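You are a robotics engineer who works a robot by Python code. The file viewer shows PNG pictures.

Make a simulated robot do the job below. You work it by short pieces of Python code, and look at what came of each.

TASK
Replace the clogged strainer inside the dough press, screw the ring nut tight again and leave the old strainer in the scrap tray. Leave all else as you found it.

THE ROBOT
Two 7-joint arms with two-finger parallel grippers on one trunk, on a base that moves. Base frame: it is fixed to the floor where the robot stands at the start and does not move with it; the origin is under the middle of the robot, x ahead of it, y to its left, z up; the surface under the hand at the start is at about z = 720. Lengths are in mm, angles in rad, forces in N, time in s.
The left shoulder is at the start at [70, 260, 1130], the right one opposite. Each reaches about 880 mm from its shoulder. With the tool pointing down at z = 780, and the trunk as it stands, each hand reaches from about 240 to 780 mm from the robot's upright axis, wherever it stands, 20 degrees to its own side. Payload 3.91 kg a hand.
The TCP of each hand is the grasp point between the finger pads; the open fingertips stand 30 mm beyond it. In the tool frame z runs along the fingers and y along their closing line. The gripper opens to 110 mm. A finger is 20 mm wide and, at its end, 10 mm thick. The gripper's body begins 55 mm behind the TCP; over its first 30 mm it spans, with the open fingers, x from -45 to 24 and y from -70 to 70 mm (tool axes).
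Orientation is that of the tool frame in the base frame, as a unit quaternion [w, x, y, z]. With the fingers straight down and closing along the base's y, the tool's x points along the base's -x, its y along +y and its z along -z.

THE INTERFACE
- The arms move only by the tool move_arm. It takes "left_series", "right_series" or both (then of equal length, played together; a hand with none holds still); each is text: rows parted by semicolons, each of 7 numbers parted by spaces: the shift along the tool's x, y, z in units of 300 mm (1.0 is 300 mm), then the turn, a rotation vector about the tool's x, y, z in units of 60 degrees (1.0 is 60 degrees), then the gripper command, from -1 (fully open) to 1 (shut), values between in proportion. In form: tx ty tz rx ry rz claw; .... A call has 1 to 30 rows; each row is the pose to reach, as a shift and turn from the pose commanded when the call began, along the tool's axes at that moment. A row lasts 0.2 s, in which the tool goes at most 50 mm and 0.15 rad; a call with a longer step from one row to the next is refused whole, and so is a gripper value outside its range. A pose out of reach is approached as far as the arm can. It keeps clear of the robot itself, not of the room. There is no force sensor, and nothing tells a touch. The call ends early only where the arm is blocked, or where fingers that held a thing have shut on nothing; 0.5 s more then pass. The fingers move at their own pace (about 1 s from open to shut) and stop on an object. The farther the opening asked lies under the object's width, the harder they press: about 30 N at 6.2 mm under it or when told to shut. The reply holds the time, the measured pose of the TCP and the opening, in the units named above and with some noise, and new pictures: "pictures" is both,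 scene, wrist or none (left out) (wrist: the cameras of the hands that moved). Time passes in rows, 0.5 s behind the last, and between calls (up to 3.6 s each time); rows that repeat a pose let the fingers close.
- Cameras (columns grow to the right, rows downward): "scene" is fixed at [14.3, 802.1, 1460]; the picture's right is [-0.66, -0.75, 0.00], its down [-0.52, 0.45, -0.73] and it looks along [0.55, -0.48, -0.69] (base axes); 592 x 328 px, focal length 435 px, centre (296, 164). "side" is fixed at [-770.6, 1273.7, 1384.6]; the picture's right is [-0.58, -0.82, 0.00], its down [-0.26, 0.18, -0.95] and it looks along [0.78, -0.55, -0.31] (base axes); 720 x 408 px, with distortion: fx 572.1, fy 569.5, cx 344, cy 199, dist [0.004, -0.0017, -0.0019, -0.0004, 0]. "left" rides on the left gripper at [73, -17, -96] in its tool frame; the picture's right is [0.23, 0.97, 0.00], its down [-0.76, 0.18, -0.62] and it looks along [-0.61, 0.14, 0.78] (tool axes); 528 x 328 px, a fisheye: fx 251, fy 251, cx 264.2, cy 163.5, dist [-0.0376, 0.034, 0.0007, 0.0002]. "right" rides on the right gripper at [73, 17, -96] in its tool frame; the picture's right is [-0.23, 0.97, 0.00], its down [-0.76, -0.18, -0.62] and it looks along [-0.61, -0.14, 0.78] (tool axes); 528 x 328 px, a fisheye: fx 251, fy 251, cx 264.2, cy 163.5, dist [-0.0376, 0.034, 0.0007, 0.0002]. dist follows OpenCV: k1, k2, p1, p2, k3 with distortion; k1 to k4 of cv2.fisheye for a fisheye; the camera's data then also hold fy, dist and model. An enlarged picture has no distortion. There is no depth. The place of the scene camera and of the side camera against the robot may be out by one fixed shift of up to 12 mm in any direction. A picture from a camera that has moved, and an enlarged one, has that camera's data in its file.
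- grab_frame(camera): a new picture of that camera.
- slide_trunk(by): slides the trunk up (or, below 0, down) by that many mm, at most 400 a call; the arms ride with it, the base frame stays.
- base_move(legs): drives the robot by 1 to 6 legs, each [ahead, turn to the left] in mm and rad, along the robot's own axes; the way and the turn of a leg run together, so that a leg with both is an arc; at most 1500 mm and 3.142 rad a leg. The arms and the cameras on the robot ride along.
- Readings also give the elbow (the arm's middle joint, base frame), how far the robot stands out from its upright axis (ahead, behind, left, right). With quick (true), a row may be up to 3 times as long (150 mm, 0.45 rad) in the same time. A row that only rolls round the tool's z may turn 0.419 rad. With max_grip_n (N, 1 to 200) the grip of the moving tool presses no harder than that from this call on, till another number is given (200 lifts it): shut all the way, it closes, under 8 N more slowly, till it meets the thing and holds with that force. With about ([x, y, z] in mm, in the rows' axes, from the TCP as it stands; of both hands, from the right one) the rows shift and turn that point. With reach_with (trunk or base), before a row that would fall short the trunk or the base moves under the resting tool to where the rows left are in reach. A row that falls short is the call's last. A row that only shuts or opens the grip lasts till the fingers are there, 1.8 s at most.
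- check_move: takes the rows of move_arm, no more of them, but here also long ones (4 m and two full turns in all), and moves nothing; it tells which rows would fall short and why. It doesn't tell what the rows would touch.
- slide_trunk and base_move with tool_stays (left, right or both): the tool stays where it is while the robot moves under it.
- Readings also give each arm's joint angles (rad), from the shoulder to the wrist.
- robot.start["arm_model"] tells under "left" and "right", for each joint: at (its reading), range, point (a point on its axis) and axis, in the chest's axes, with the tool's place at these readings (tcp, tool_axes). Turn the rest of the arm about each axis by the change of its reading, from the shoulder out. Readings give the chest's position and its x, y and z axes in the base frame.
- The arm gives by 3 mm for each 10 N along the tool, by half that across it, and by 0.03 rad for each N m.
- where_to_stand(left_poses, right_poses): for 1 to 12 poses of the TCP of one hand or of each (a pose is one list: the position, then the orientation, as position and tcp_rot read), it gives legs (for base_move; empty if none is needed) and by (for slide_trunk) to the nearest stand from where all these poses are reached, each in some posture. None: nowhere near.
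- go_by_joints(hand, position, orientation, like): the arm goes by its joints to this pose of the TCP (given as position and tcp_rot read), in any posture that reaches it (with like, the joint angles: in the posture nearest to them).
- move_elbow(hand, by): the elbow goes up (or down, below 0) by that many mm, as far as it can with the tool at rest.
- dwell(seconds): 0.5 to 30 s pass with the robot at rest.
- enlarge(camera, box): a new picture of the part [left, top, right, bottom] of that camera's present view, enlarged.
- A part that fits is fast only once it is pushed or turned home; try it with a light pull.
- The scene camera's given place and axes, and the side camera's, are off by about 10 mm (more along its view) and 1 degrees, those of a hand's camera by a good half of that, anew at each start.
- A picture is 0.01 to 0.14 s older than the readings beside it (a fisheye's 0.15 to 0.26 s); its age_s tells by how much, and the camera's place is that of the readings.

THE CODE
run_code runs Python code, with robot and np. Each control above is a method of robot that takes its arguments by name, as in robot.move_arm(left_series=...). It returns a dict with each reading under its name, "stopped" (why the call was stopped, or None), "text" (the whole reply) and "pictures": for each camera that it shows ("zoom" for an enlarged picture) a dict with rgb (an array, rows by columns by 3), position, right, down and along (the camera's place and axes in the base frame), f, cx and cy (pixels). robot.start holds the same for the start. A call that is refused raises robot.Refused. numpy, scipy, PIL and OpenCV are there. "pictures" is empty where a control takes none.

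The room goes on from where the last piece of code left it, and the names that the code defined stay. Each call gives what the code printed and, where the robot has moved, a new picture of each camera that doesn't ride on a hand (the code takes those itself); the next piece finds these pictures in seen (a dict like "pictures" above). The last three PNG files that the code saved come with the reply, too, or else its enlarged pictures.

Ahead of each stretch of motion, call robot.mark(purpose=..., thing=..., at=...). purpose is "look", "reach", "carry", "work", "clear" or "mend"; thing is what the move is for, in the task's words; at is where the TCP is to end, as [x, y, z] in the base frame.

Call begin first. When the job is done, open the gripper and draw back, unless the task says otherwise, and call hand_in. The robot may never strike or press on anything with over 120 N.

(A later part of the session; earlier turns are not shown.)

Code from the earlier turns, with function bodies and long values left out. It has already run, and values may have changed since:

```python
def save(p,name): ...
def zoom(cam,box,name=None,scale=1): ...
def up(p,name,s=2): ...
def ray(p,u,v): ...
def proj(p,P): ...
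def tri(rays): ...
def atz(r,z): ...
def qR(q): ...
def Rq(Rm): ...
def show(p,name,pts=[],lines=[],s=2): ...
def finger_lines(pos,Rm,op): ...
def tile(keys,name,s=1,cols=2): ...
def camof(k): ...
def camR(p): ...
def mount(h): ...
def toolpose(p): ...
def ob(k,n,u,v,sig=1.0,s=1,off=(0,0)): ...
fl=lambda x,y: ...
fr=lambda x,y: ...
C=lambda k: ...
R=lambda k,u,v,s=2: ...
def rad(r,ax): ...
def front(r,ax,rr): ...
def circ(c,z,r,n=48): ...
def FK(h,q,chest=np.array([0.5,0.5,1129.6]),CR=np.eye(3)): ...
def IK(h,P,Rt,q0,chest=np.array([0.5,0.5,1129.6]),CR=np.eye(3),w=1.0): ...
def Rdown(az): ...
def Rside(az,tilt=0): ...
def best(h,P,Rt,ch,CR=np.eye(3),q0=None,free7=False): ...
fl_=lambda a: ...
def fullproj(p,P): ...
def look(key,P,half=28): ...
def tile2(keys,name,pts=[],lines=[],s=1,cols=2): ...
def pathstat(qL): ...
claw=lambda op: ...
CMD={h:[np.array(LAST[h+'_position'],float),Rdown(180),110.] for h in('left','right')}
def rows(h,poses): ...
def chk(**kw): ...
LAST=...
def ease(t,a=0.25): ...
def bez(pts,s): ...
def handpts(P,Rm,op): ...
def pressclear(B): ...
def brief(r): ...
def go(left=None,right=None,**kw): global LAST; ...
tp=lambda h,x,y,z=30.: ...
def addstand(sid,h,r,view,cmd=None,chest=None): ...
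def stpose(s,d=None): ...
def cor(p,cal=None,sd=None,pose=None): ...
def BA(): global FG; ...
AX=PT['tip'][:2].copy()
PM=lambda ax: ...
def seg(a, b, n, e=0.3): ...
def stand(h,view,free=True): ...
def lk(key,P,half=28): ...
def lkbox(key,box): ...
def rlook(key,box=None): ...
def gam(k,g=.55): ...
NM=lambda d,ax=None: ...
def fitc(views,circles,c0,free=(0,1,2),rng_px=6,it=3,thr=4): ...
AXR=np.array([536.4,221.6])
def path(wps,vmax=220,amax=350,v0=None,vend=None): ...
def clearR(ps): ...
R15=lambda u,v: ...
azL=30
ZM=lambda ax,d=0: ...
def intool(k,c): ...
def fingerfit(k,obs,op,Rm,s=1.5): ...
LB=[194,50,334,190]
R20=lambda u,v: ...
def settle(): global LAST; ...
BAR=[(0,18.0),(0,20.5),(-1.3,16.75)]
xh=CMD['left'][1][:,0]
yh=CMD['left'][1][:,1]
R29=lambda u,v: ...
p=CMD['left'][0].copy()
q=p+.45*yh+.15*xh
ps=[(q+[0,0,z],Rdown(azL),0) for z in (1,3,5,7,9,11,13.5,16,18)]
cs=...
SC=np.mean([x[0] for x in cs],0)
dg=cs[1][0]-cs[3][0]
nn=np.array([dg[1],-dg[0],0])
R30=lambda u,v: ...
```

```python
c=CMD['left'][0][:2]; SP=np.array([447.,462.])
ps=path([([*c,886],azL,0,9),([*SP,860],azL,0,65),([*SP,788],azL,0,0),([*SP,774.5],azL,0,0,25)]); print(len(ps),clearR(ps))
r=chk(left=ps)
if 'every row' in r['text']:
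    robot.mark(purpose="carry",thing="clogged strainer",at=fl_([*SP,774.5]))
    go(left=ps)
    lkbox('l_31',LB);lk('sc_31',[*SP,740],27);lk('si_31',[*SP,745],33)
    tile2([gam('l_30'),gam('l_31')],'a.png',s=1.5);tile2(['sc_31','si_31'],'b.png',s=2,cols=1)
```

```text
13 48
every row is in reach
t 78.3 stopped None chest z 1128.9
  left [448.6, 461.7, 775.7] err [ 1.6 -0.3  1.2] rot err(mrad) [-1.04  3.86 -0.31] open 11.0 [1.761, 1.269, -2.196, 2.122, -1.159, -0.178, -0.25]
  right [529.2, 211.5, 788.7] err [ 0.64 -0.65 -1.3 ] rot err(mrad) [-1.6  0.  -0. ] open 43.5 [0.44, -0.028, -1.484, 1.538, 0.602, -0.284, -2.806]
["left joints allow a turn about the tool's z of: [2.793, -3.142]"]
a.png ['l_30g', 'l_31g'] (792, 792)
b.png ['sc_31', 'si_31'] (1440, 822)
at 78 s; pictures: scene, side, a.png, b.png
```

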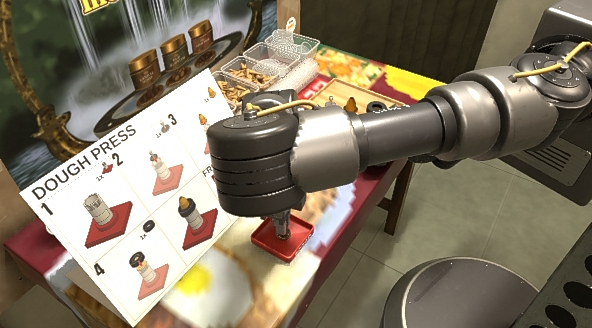

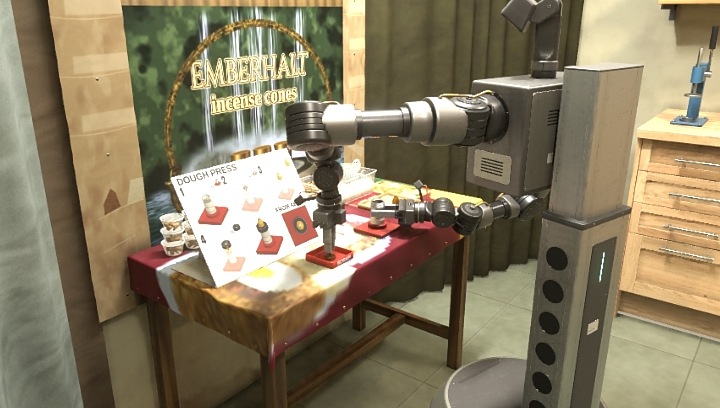

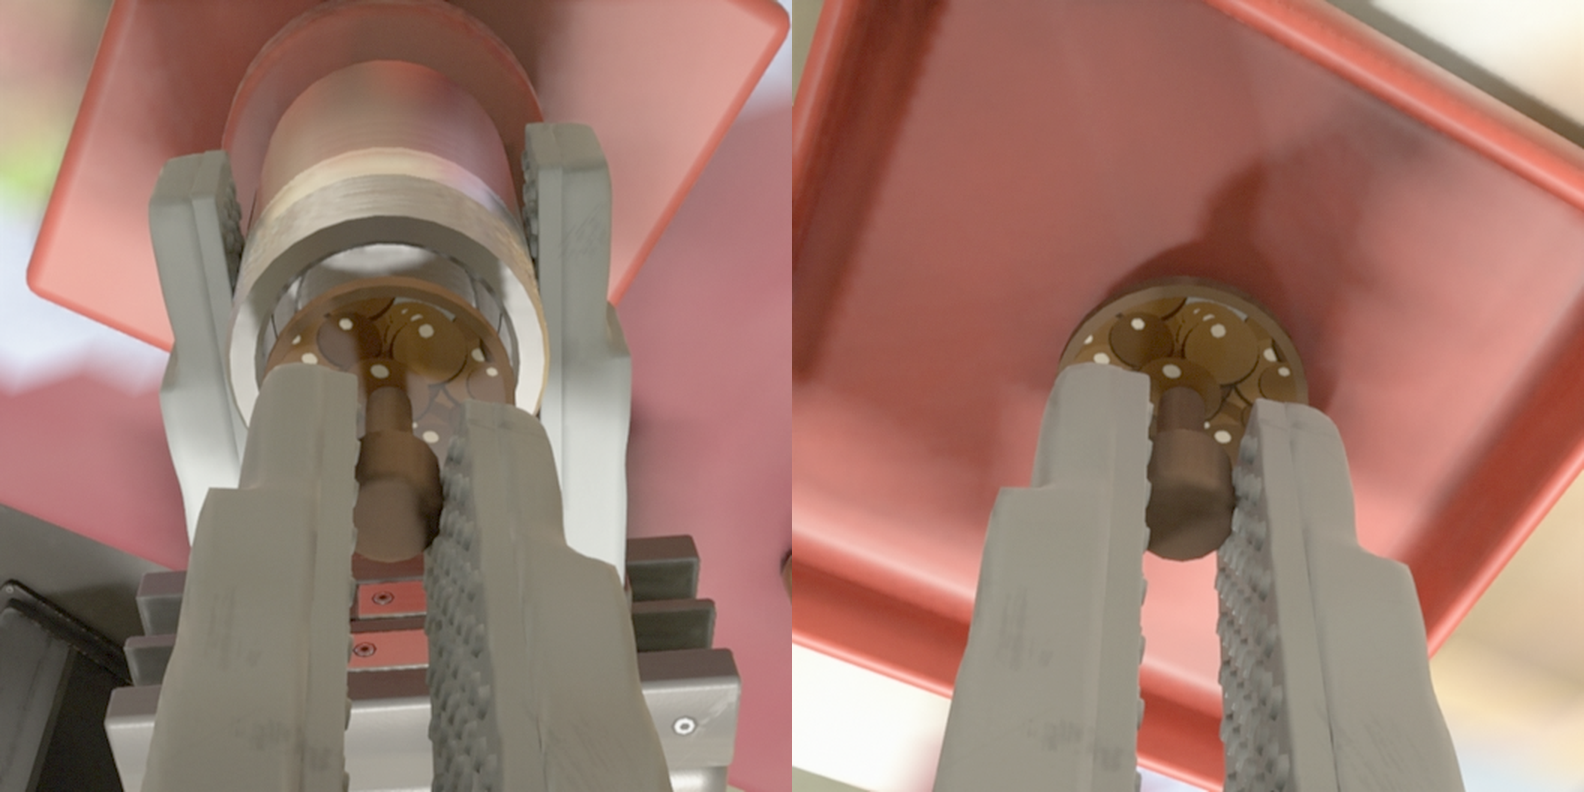

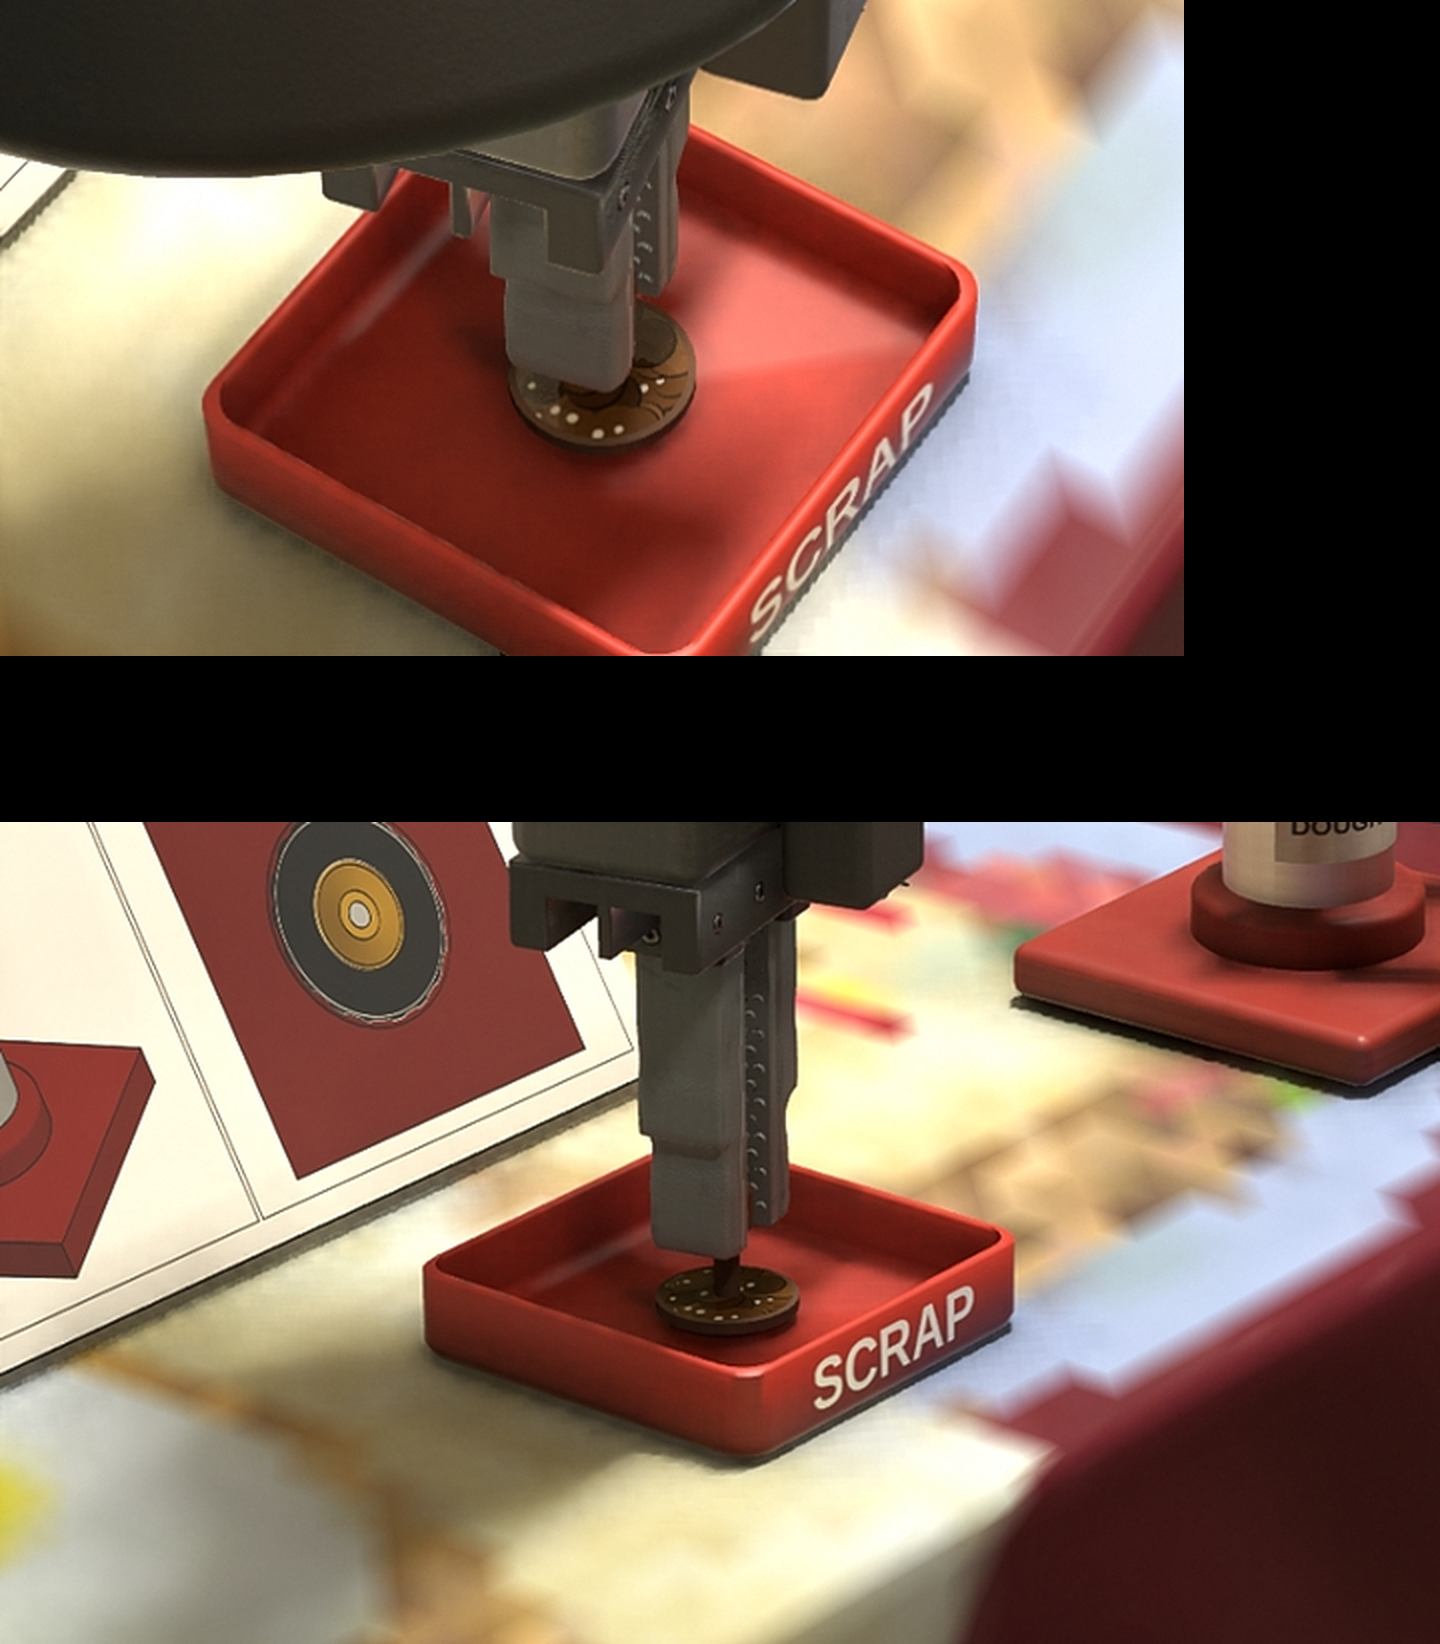

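```python
p=np.array([*SP,771.3])
robot.mark(purpose="clear",thing="old strainer",at=fl_(p))
go(left=[(p+[0,0,1],Rdown(azL),0),(p,Rdown(azL),0),(p,Rdown(azL),28)])
lkbox('l_32',LB)
NS=np.array([713.,65.8])
ps=path([([*SP,790],azL,28,0,100),([*SP,885],azL,28,85),([*NS,865],azL,28,65),([*NS,790],azL,28,0),([*NS,777],azL,28,0,60),([*NS,773.5],azL,28,0,12)]); print(len(ps),clearR(ps))
r=chk(left=ps)
if 'every row' in r['text']:
    robot.mark(purpose="reach",thing="new strainer",at=fl_([*NS,773.5]))
    go(left=ps)
    lkbox('l_33',LB);lk('sc_33',[*SP,740],27);lk('sc_33n',[*NS,745],27)
    tile2([gam('l_32'),gam('l_33')],'a.png',s=1.5,lines=[circ(NS,727,16.25),circ(NS,753.3,5)]);tile2(['sc_33','sc_33n'],'b.png',s=1.5,cols=1)
    lk('sc_33b',[*AX,815],27); tile2([gam('sc_33b')],'c.png',s=2)
```

```text
t 79.2 stopped None chest z 1128.8
  left [448.9, 463.3, 770.4] err [ 1.9  1.3 -0.9] rot err(mrad) [-2.45  1.41 -0.31] open 27.8 [1.751, 1.267, -2.196, 2.114, -1.148, -0.182, -0.257]
  right [529.2, 211.6, 788.7] err [ 0.64 -0.55 -1.3 ] rot err(mrad) [-5.33 -0.   -0.  ] open 43.5 [0.44, -0.028, -1.484, 1.538, 0.602, -0.284, -2.806]
["left joints allow a turn about the tool's z of: [2.618, -3.142]"]
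20 49
every row is in reach
t 83.4 stopped None chest z 1128.8
  left [714.8, 67.0, 772.8] err [ 1.8  1.2 -0.7] rot err(mrad) [-0.52  1.93  1.62] open 27.8 [1.59, -0.066, -2.122, 0.935, -1.121, 0.333, 0.024]
  right [530.7, 212.7, 787.7] err [ 2.14  0.55 -2.3 ] rot err(mrad) [-11.64   2.58  -1.15] open 43.5 [0.436, -0.03, -1.484, 1.536, 0.607, -0.284, -2.81]
["left joints allow a turn about the tool's z of: [3.316, -3.316]"]
a.png ['l_32g', 'l_33g'] (792, 792)
b.png ['sc_33', 'sc_33n'] (888, 492)
c.png ['sc_33bg'] (1184, 656)
at 83 s; pictures: scene, side, a.png, b.png, c.png
```

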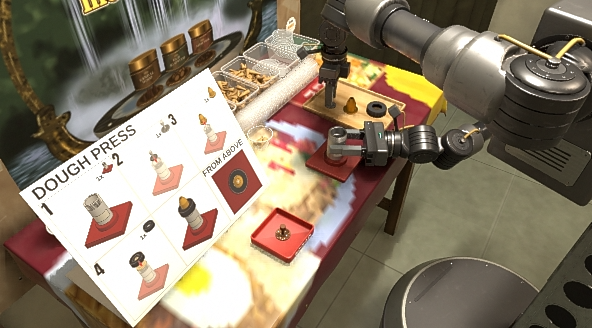

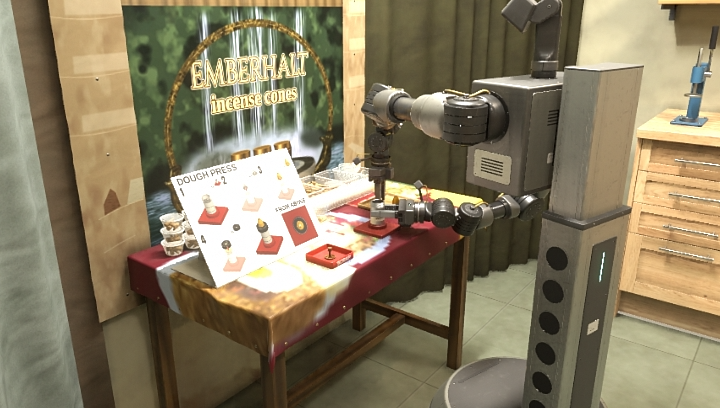

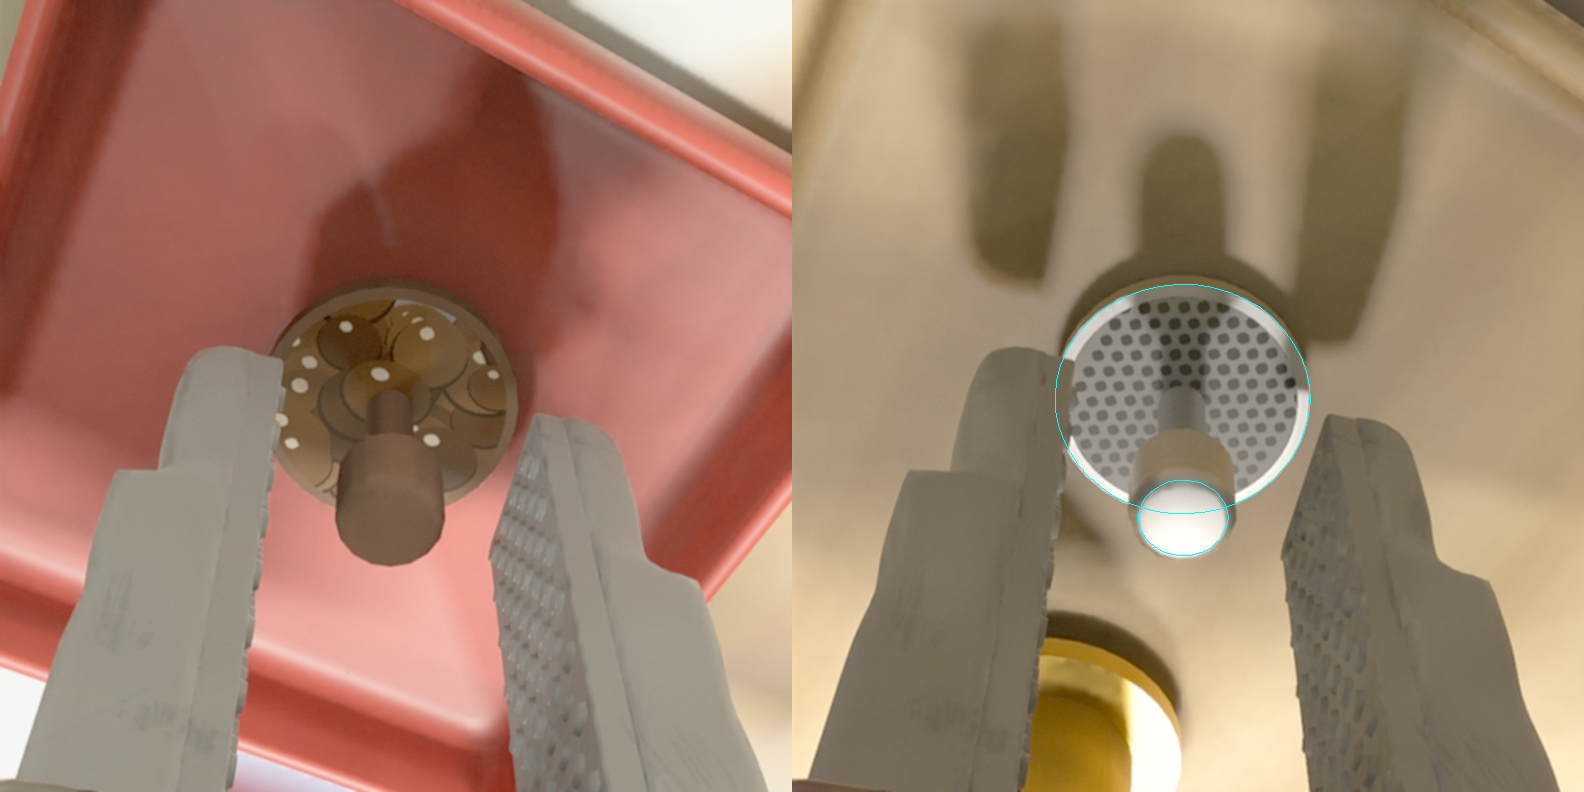

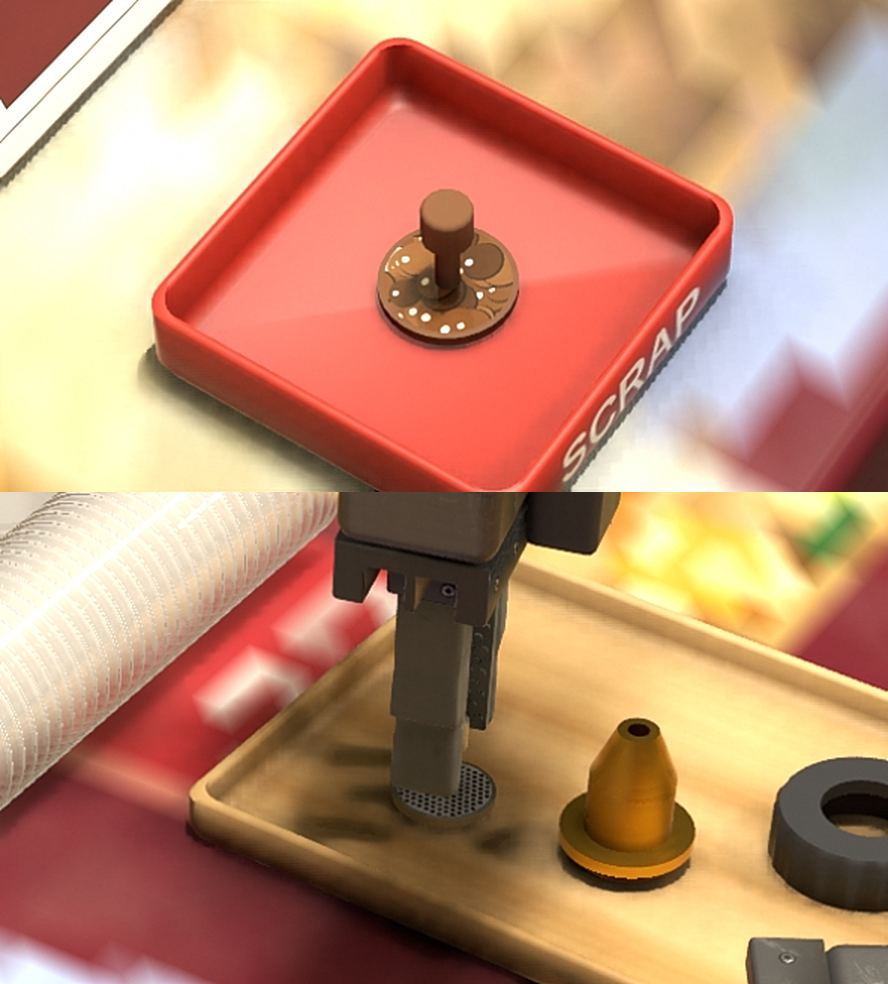

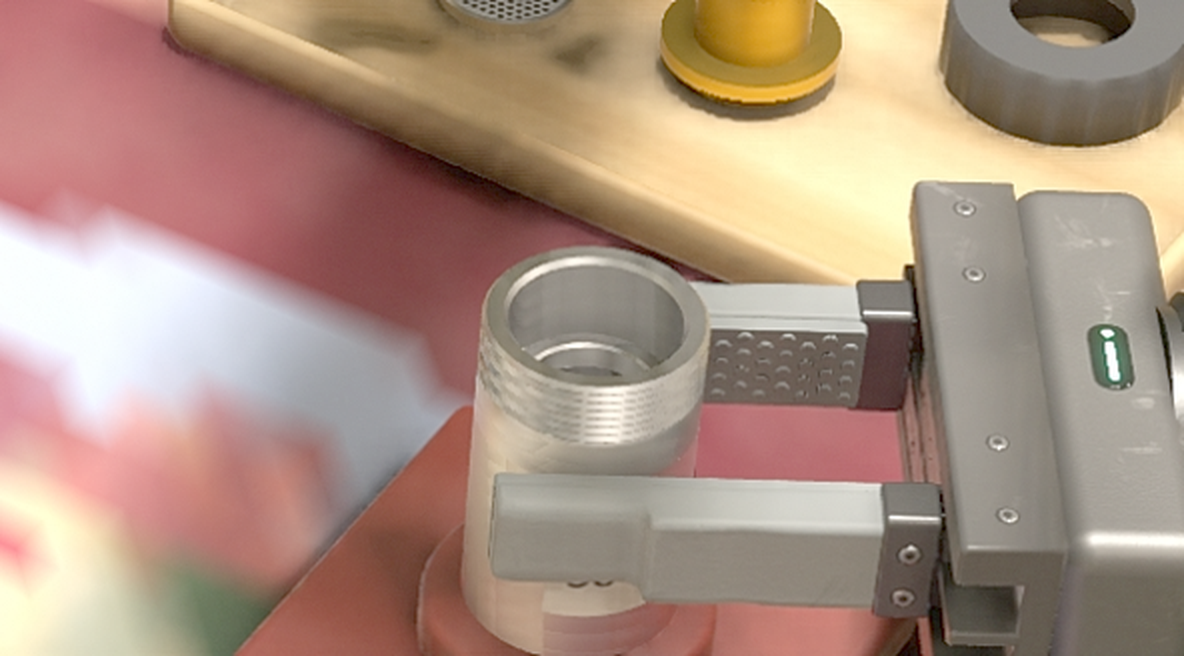

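```python
p=CMD['left'][0]
go(left=[(p,Rdown(azL),18),(p,Rdown(azL),0)])
lkbox('l_34',LB)
STR=[(0,16.25),(-3,16.25)]
fs=fitc([('l_33',[(0,-150,90)])],STR,[*NS,727],rng_px=3); print(fs,intool('l_33',fs[0]))
if 9<LAST['left_opening']<14:
    c=np.array([537.2,220.7])
    ps=path([([*NS,785],azL,0,0,70),([*NS,885],azL,0,70),([*c,903],azL,0,20),([*c,876],azL,0,0,120),([*c,872.5],azL,0,0,12)]); print(len(ps),clearR(ps))
    for a in ps[-8:]: print(a[0])
    robot.mark(purpose="carry",thing="new strainer",at=fl_([*c,872.5]))
    go(left=ps); settle()
    rlook('r_35');lkbox('l_35',LB);rlook('r_35z',[200,50,300,125]);lk('sc_35',[*AX,825],27);lk('si_35',[*AX,850],33)
    tile2([gam('r_35z'),gam('l_35')],'a.png',s=1.8);tile2([gam('sc_35')],'b.png',s=2)
```

```text
t 84.4 stopped None chest z 1128.8
  left [715.0, 67.2, 772.6] err [ 2.   1.4 -0.9] rot err(mrad) [-2.45  1.41  1.62] open 10.7 [1.59, -0.066, -2.122, 0.934, -1.119, 0.333, 0.024]
  right [530.7, 212.7, 787.7] err [ 2.14  0.55 -2.3 ] rot err(mrad) [-8.49  1.29 -0.57] open 43.2 [0.436, -0.03, -1.484, 1.536, 0.607, -0.284, -2.81]
["left joints allow a turn about the tool's z of: [3.316, -3.316]"]
(array([713.02,  65.99, 727.32]), 103, 0.03) (array([-1.14, -0.02, 45.43]), array([ -0.96,  -0.55, -45.43]))
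13 43
[647.89 123.17 891.67]
[616.54 150.79 894.88]
[585.19 178.41 898.09]
[555.96 204.17 901.08]
[538.38 219.66 892.53]
[537.2  220.7  878.28]
[537.2  220.7  874.67]
[537.2 220.7 872.5]
t 87.4 stopped None chest z 1128.6
  left [537.5, 222.4, 870.6] err [ 0.3  1.7 -1.9] rot err(mrad) [-2.45  1.41  1.62] open 10.7 [1.904, 0.55, -2.047, 2.138, -1.171, 0.084, 0.49]
  right [530.7, 212.7, 787.7] err [ 2.14  0.55 -2.3 ] rot err(mrad) [-8.49  1.29 -0.57] open 43.7 [0.438, -0.03, -1.484, 1.539, 0.606, -0.286, -2.81]
["left joints allow a turn about the tool's z of: [3.491, -2.443]"]
t 87.9 stopped None chest z 1128.6
  left [537.4, 222.3, 870.6] err [ 0.2  1.6 -1.9] rot err(mrad) [-2.45  1.41  1.62] open 10.7 [1.904, 0.55, -2.047, 2.138, -1.171, 0.084, 0.49]
  right [530.7, 212.7, 787.7] err [ 2.14  0.55 -2.3 ] rot err(mrad) [-8.49  1.29 -0.57] open 43.7 [0.438, -0.03, -1.484, 1.539, 0.606, -0.286, -2.81]
a.png ['r_35zg', 'l_35g'] (950, 950)
b.png ['sc_35g'] (1184, 656)
at 88 s; pictures: scene, side, a.png, b.png
```

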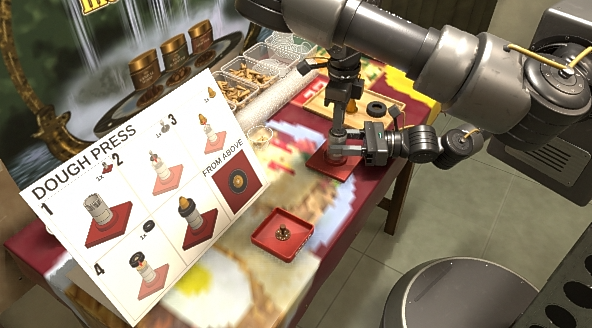

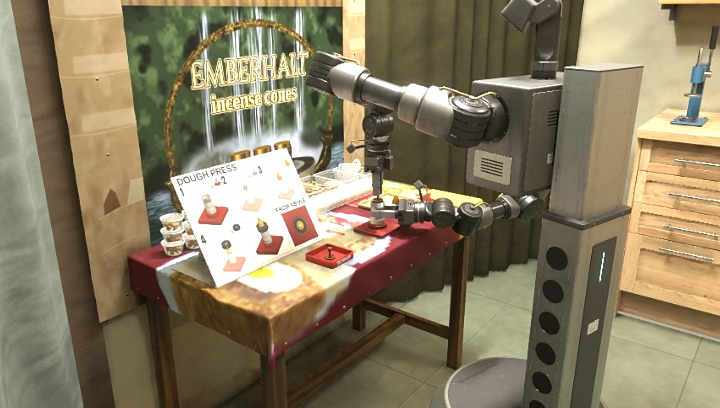

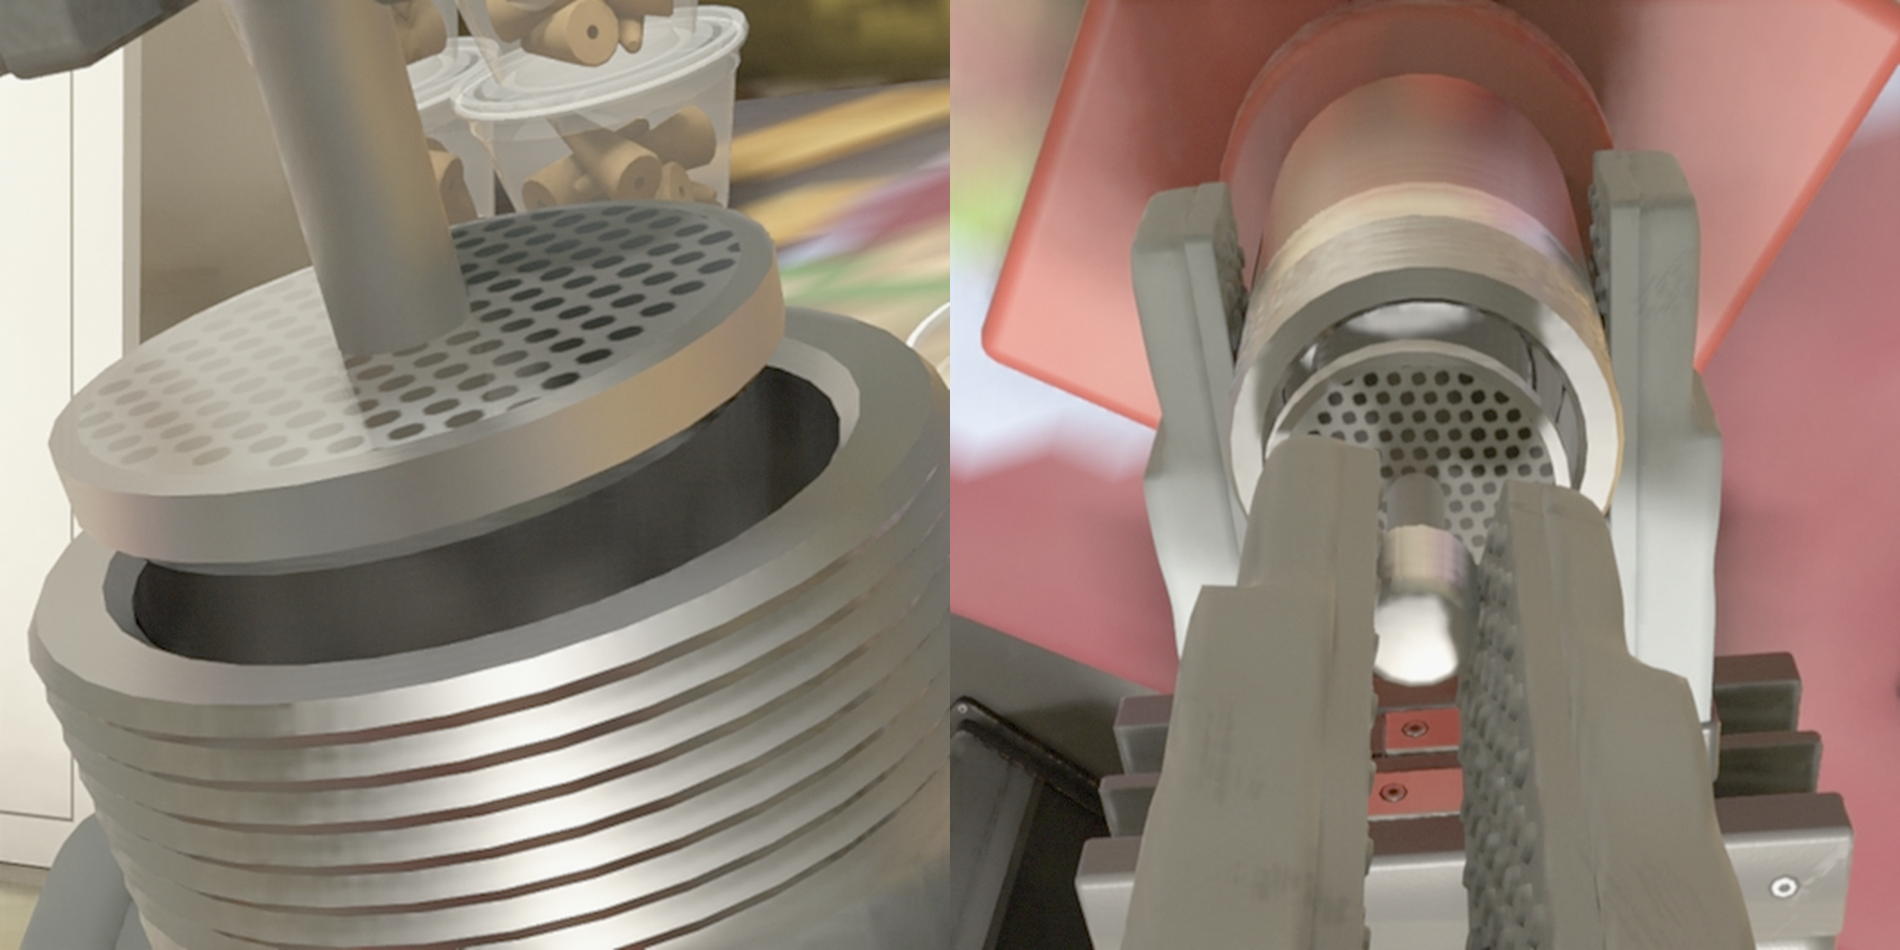

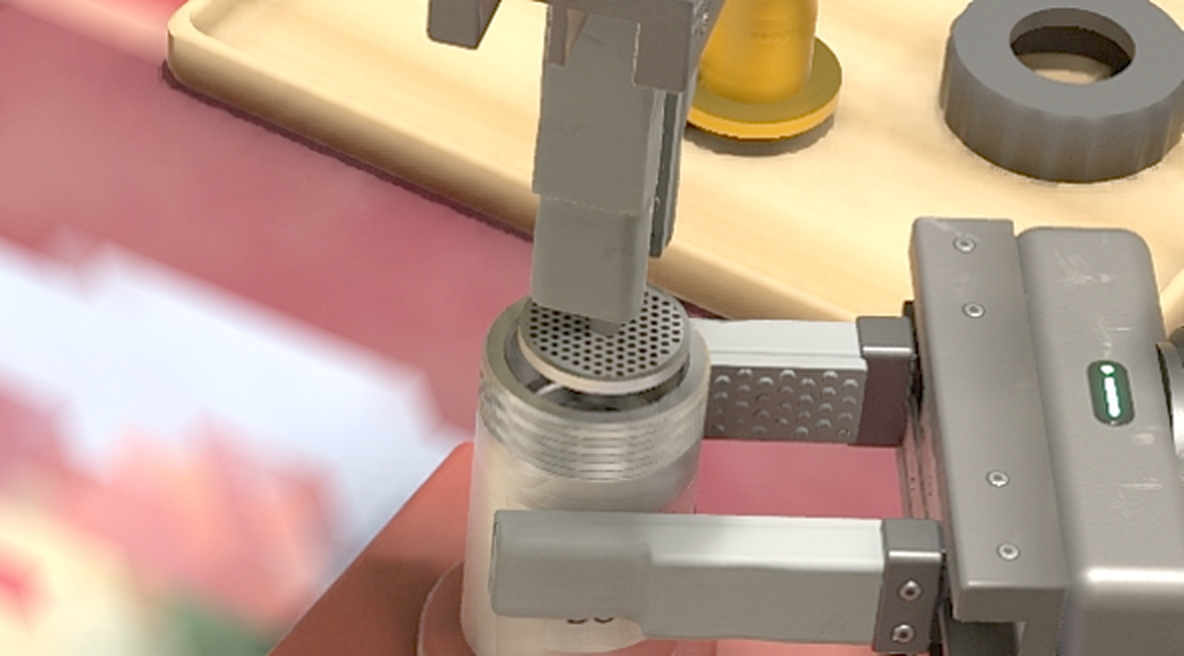

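```python
def mid(k,a,b,s,ax=None,off=(0,0)):
    ax=AXR if ax is None else ax
    r1=R(k,a[0]-off[0],a[1]-off[1],s); r2=R(k,b[0]-off[0],b[1]-off[1],s); A=rad(r1,ax);B=rad(r2,ax); d=r1[1]+r2[1]
    nn=np.array([d[1],-d[0]]); nn/=np.linalg.norm(nn)
    return round((A[0]+B[0])/2,2),'r',round((B[0]-A[0])/2,2),'z',(A[1]+B[1])/2,nn
print('disc',mid('r_35z',(48,440),(775,250),1.8),mid('r_35z',(72,520),(786,318),1.8))
print('bore',mid('r_35z',(135,615),(840,425),1.8),mid('r_35z',(104,598),(859,395),1.8))
print('sc disc',mid('sc_35',(518,328),(690,335),2),'rim',mid('sc_35',(483,355),(709,365),2))
print('left disc',fitc([('l_35',[(0,-50,95)])],STR,stpose(Z['l_35']['st'])[0]+[-1,-.55,-45.4],free=(0,1),rng_px=3)))
a=fitc([('sc_35',[(0,70,290)])],STR,[*(AX+[-.5,0]),827.3],free=(0,1),rng_px=3);b=fitc([('sc_35',[(0,50,240),(1,50,240)])],BAR,[*AX,820],free=(0,1),rng_px=3); print(a,b,a[0]-b[0])
a=fitc([('r_35z',[(0,0,360),(1,140,300)])],STR,[*(AXR+[-.8,.3]),827.3],rng_px=9);b=fitc([('r_35z',[(0,120,330),(2,110,150),(2,300,345)])],BAR,[*(AXR+[.2,-.2]),820],rng_px=6); print(a,b,a[0]-b[0])
tile2([gam('r_35z')],'a.png',s=1.8,lines=[circ(a[0],a[0][2]+d_,r_) for d_,r_ in STR]+[circ(b[0],b[0][2]+d_,r_) for d_,r_ in BAR])
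```

```text
Traceback (most recent call last):
  File "code56", line 10
    print('left disc',fitc([('l_35',[(0,-50,95)])],STR,stpose(Z['l_35']['st'])[0]+[-1,-.55,-45.4],free=(0,1),rng_px=3)))
                                                                                                                       ^
SyntaxError: unmatched ')'
at 88 s; pictures: none, as the robot has not moved
```

```python
def mid(k,a,b,s,ax=None,off=(0,0)):
    ax=AXR if ax is None else ax
    r1=R(k,a[0]-off[0],a[1]-off[1],s); r2=R(k,b[0]-off[0],b[1]-off[1],s); A=rad(r1,ax);B=rad(r2,ax); d=r1[1]+r2[1]
    nn=np.array([d[1],-d[0]]); nn/=np.linalg.norm(nn)
    return round((A[0]+B[0])/2,2),'r',round((B[0]-A[0])/2,2),'z',(A[1]+B[1])/2,nn
print('disc',mid('r_35z',(48,440),(775,250),1.8),mid('r_35z',(72,520),(786,318),1.8))
print('bore',mid('r_35z',(135,615),(840,425),1.8),mid('r_35z',(104,598),(859,395),1.8))
print('sc disc',mid('sc_35',(518,328),(690,335),2),'rim',mid('sc_35',(483,355),(709,365),2))
a=fitc([('sc_35',[(0,70,290)])],STR,[*(AX+[-.5,0]),827.3],free=(0,1),rng_px=3);b=fitc([('sc_35',[(0,50,240),(1,50,240)])],BAR,[*AX,820],free=(0,1),rng_px=3); print(a,b,a[0]-b[0])
a=fitc([('r_35z',[(0,0,360),(1,140,300)])],STR,[*(AXR+[-.8,.3]),827.3],rng_px=9);b=fitc([('r_35z',[(0,120,330),(2,110,150),(2,300,345)])],BAR,[*(AXR+[.2,-.2]),820],rng_px=6); print(a,b,a[0]-b[0])
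tile2([gam('r_35z')],'a.png',s=1.8,lines=[circ(a[0],a[0][2]+d_,r_) for d_,r_ in STR]+[circ(b[0],b[0][2]+d_,r_) for d_,r_ in BAR])
```

```text
disc (-0.92, 'r', 16.41, 'z', 827.2, array([ 0.84, -0.54])) (-1.09, 'r', 16.55, 'z', 824.0, array([ 0.84, -0.54]))
bore (0.22, 'r', 16.8, 'z', 818.95, array([ 0.83, -0.55])) (0.24, 'r', 17.83, 'z', 820.2, array([ 0.83, -0.55]))
sc disc (0.89, 'r', 16.29, 'z', 826.3499999999999, array([-0.75, -0.66])) rim (-0.12, 'r', 21.52, 'z', 819.45, array([-0.75, -0.66]))
(array([535.4 , 220.97, 827.3 ]), 93, 0.02) (array([536.99, 221.19, 820.  ]), 178, 0.74) [-1.6  -0.22  7.3 ]
(array([535.38, 222.23, 826.92]), 173, 0.43) (array([536.98, 222.1 , 819.72]), 103, 0.27) [-1.6   0.14  7.21]
a.png ['r_35zg'] (950, 950)
at 88 s; pictures: a.png
```

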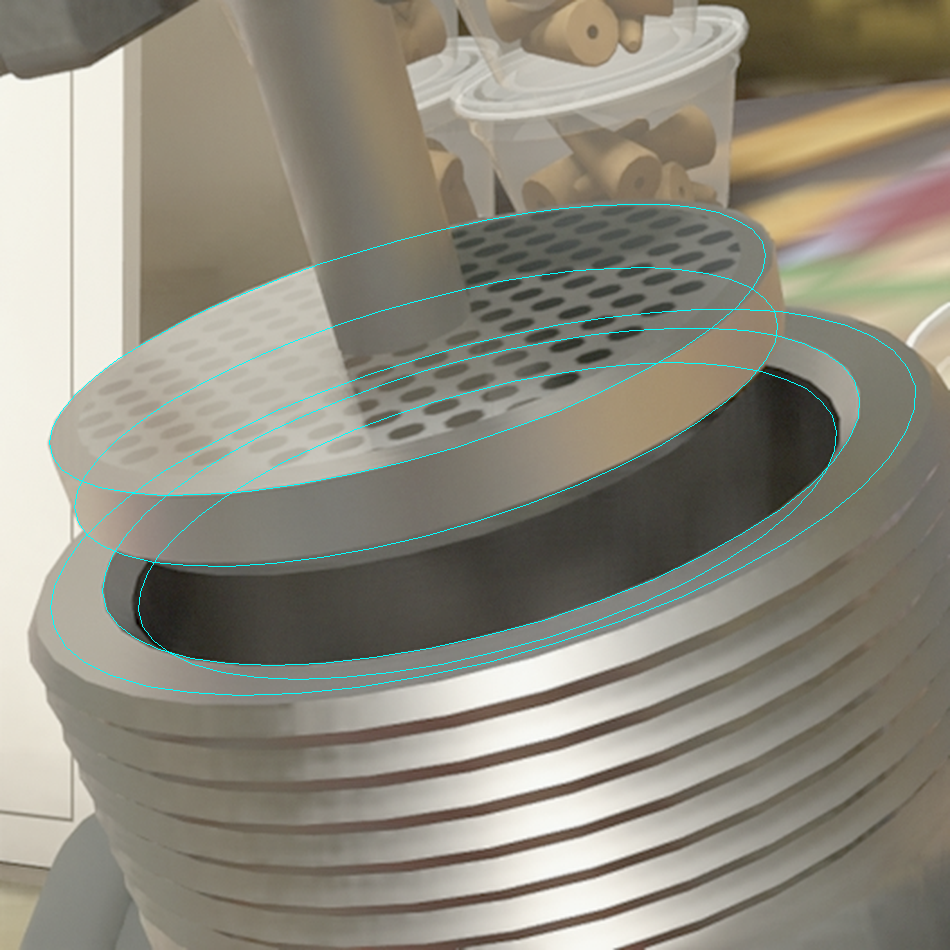

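```python
c=np.array([537.2+1.45,220.7-.05])
ps=[(np.array([*c,z]),Rdown(azL),0) for z in (872,871,869.7,868.2,866.7,865.5,865)]
robot.mark(purpose="carry",thing="new strainer",at=fl_([*c,852]))
go(left=ps)
rlook('r_36');lkbox('l_36',LB);rlook('r_36z',[200,50,300,125]);lk('sc_36',[*AX,825],27)
tile2([gam('r_36z'),gam('l_36')],'a.png',s=1.8);tile2([gam('sc_36')],'b.png',s=2)
```

```text
t 89.6 stopped None chest z 1128.6
  left [539.5, 221.7, 865.9] err [0.85 1.05 0.9 ] rot err(mrad) [-0.52  1.93  1.62] open 10.7 [1.888, 0.545, -2.051, 2.124, -1.168, 0.073, 0.48]
  right [530.7, 212.7, 787.7] err [ 2.14  0.55 -2.3 ] rot err(mrad) [-6.62  3.16  0.14] open 43.7 [0.438, -0.03, -1.482, 1.539, 0.606, -0.286, -2.81]
["left joints allow a turn about the tool's z of: [3.491, -2.443]"]
a.png ['r_36zg', 'l_36g'] (950, 950)
b.png ['sc_36g'] (1184, 656)
at 90 s; pictures: scene, side, a.png, b.png
```

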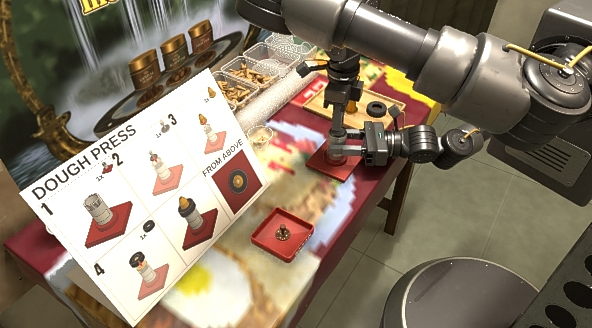

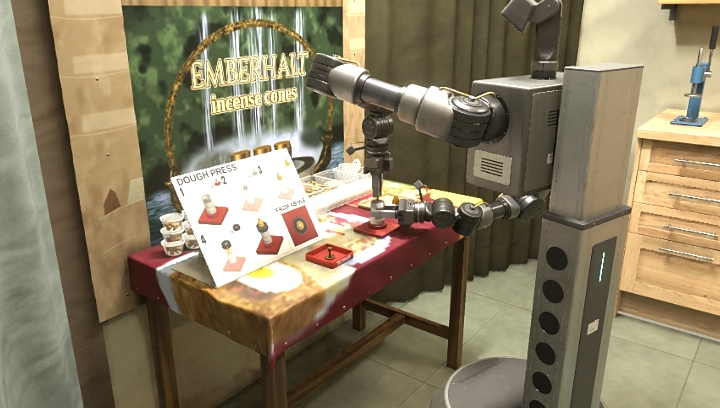

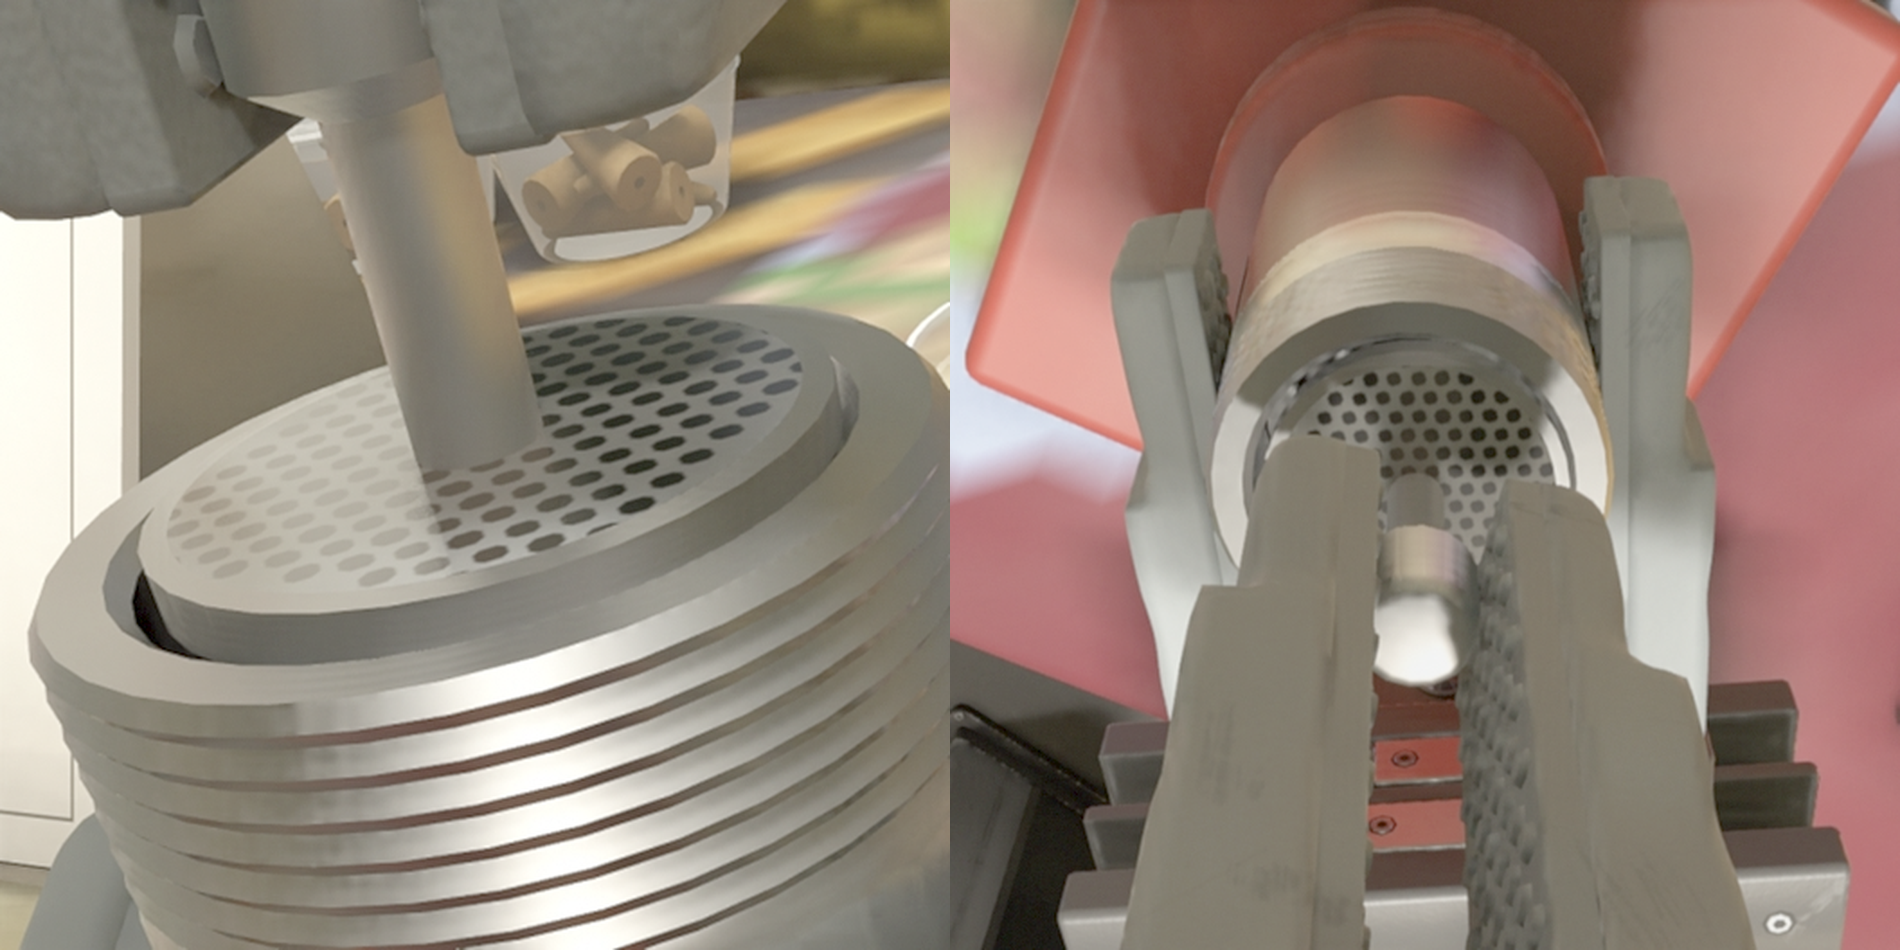

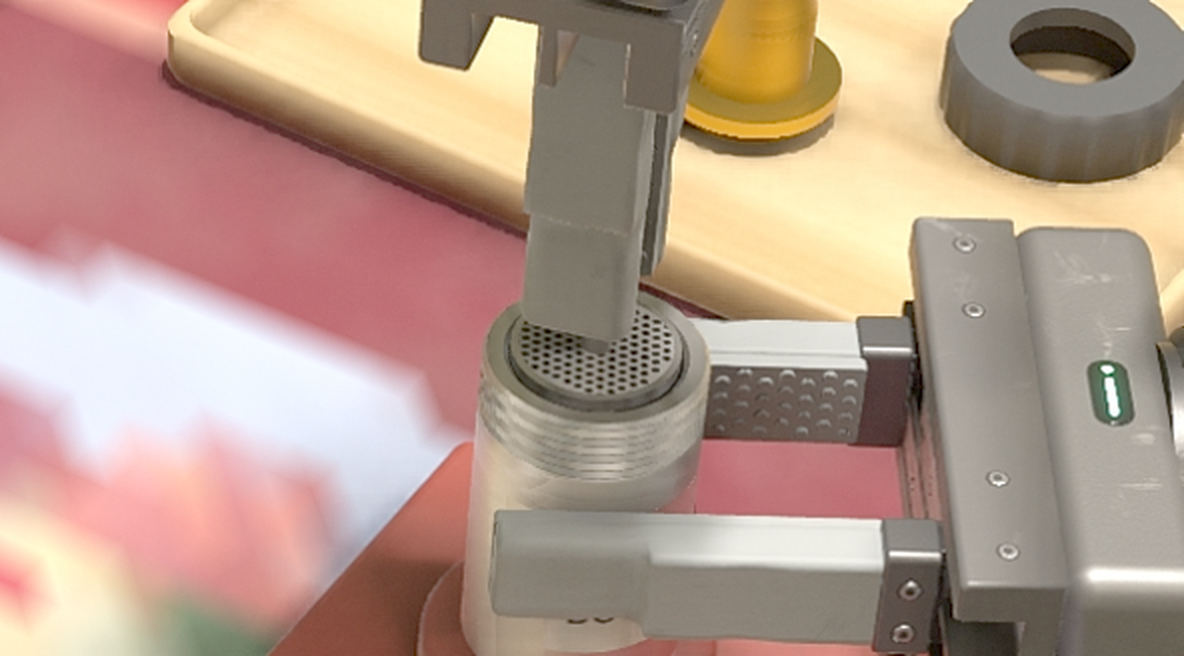

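```python
print(mid('r_36z',(137,552),(833,365),1.8))
c=c-.4*np.array([.84,-.54])
ps=[(np.array([*c,z]),Rdown(azL),0) for z in (864,862,860,858,856,854,852.5,851.5,851.2)]
robot.mark(purpose="carry",thing="new strainer",at=fl_([*c,851.2]))
go(left=ps)
rlook('r_37');lkbox('l_37',LB)
tile2([gam('r_27'),gam('r_37'),gam('l_36'),gam('l_37')],'a.png',s=1.5,lines=[circ(AXR+[.2,-.15],823.2,6.2),circ(AXR+[.2,-.15],832.7,5)])
```

```text
(0.83, 'r', 16.3, 'z', 821.6, array([ 0.83, -0.56]))
t 91.7 stopped None chest z 1128.6
  left [539.5, 221.1, 851.5] err [1.19 0.23 0.3 ] rot err(mrad) [1.41 2.45 1.62] open 10.7 [1.857, 0.539, -2.059, 2.114, -1.159, 0.044, 0.473]
  right [530.7, 212.7, 787.7] err [ 2.14  0.55 -2.3 ] rot err(mrad) [-9.78  1.87  0.72] open 43.7 [0.438, -0.03, -1.482, 1.539, 0.606, -0.286, -2.808]
["left joints allow a turn about the tool's z of: [3.491, -2.443]"]
a.png ['r_27g', 'r_37g', 'l_36g', 'l_37g'] (792, 792)
at 92 s; pictures: scene, side, a.png
```

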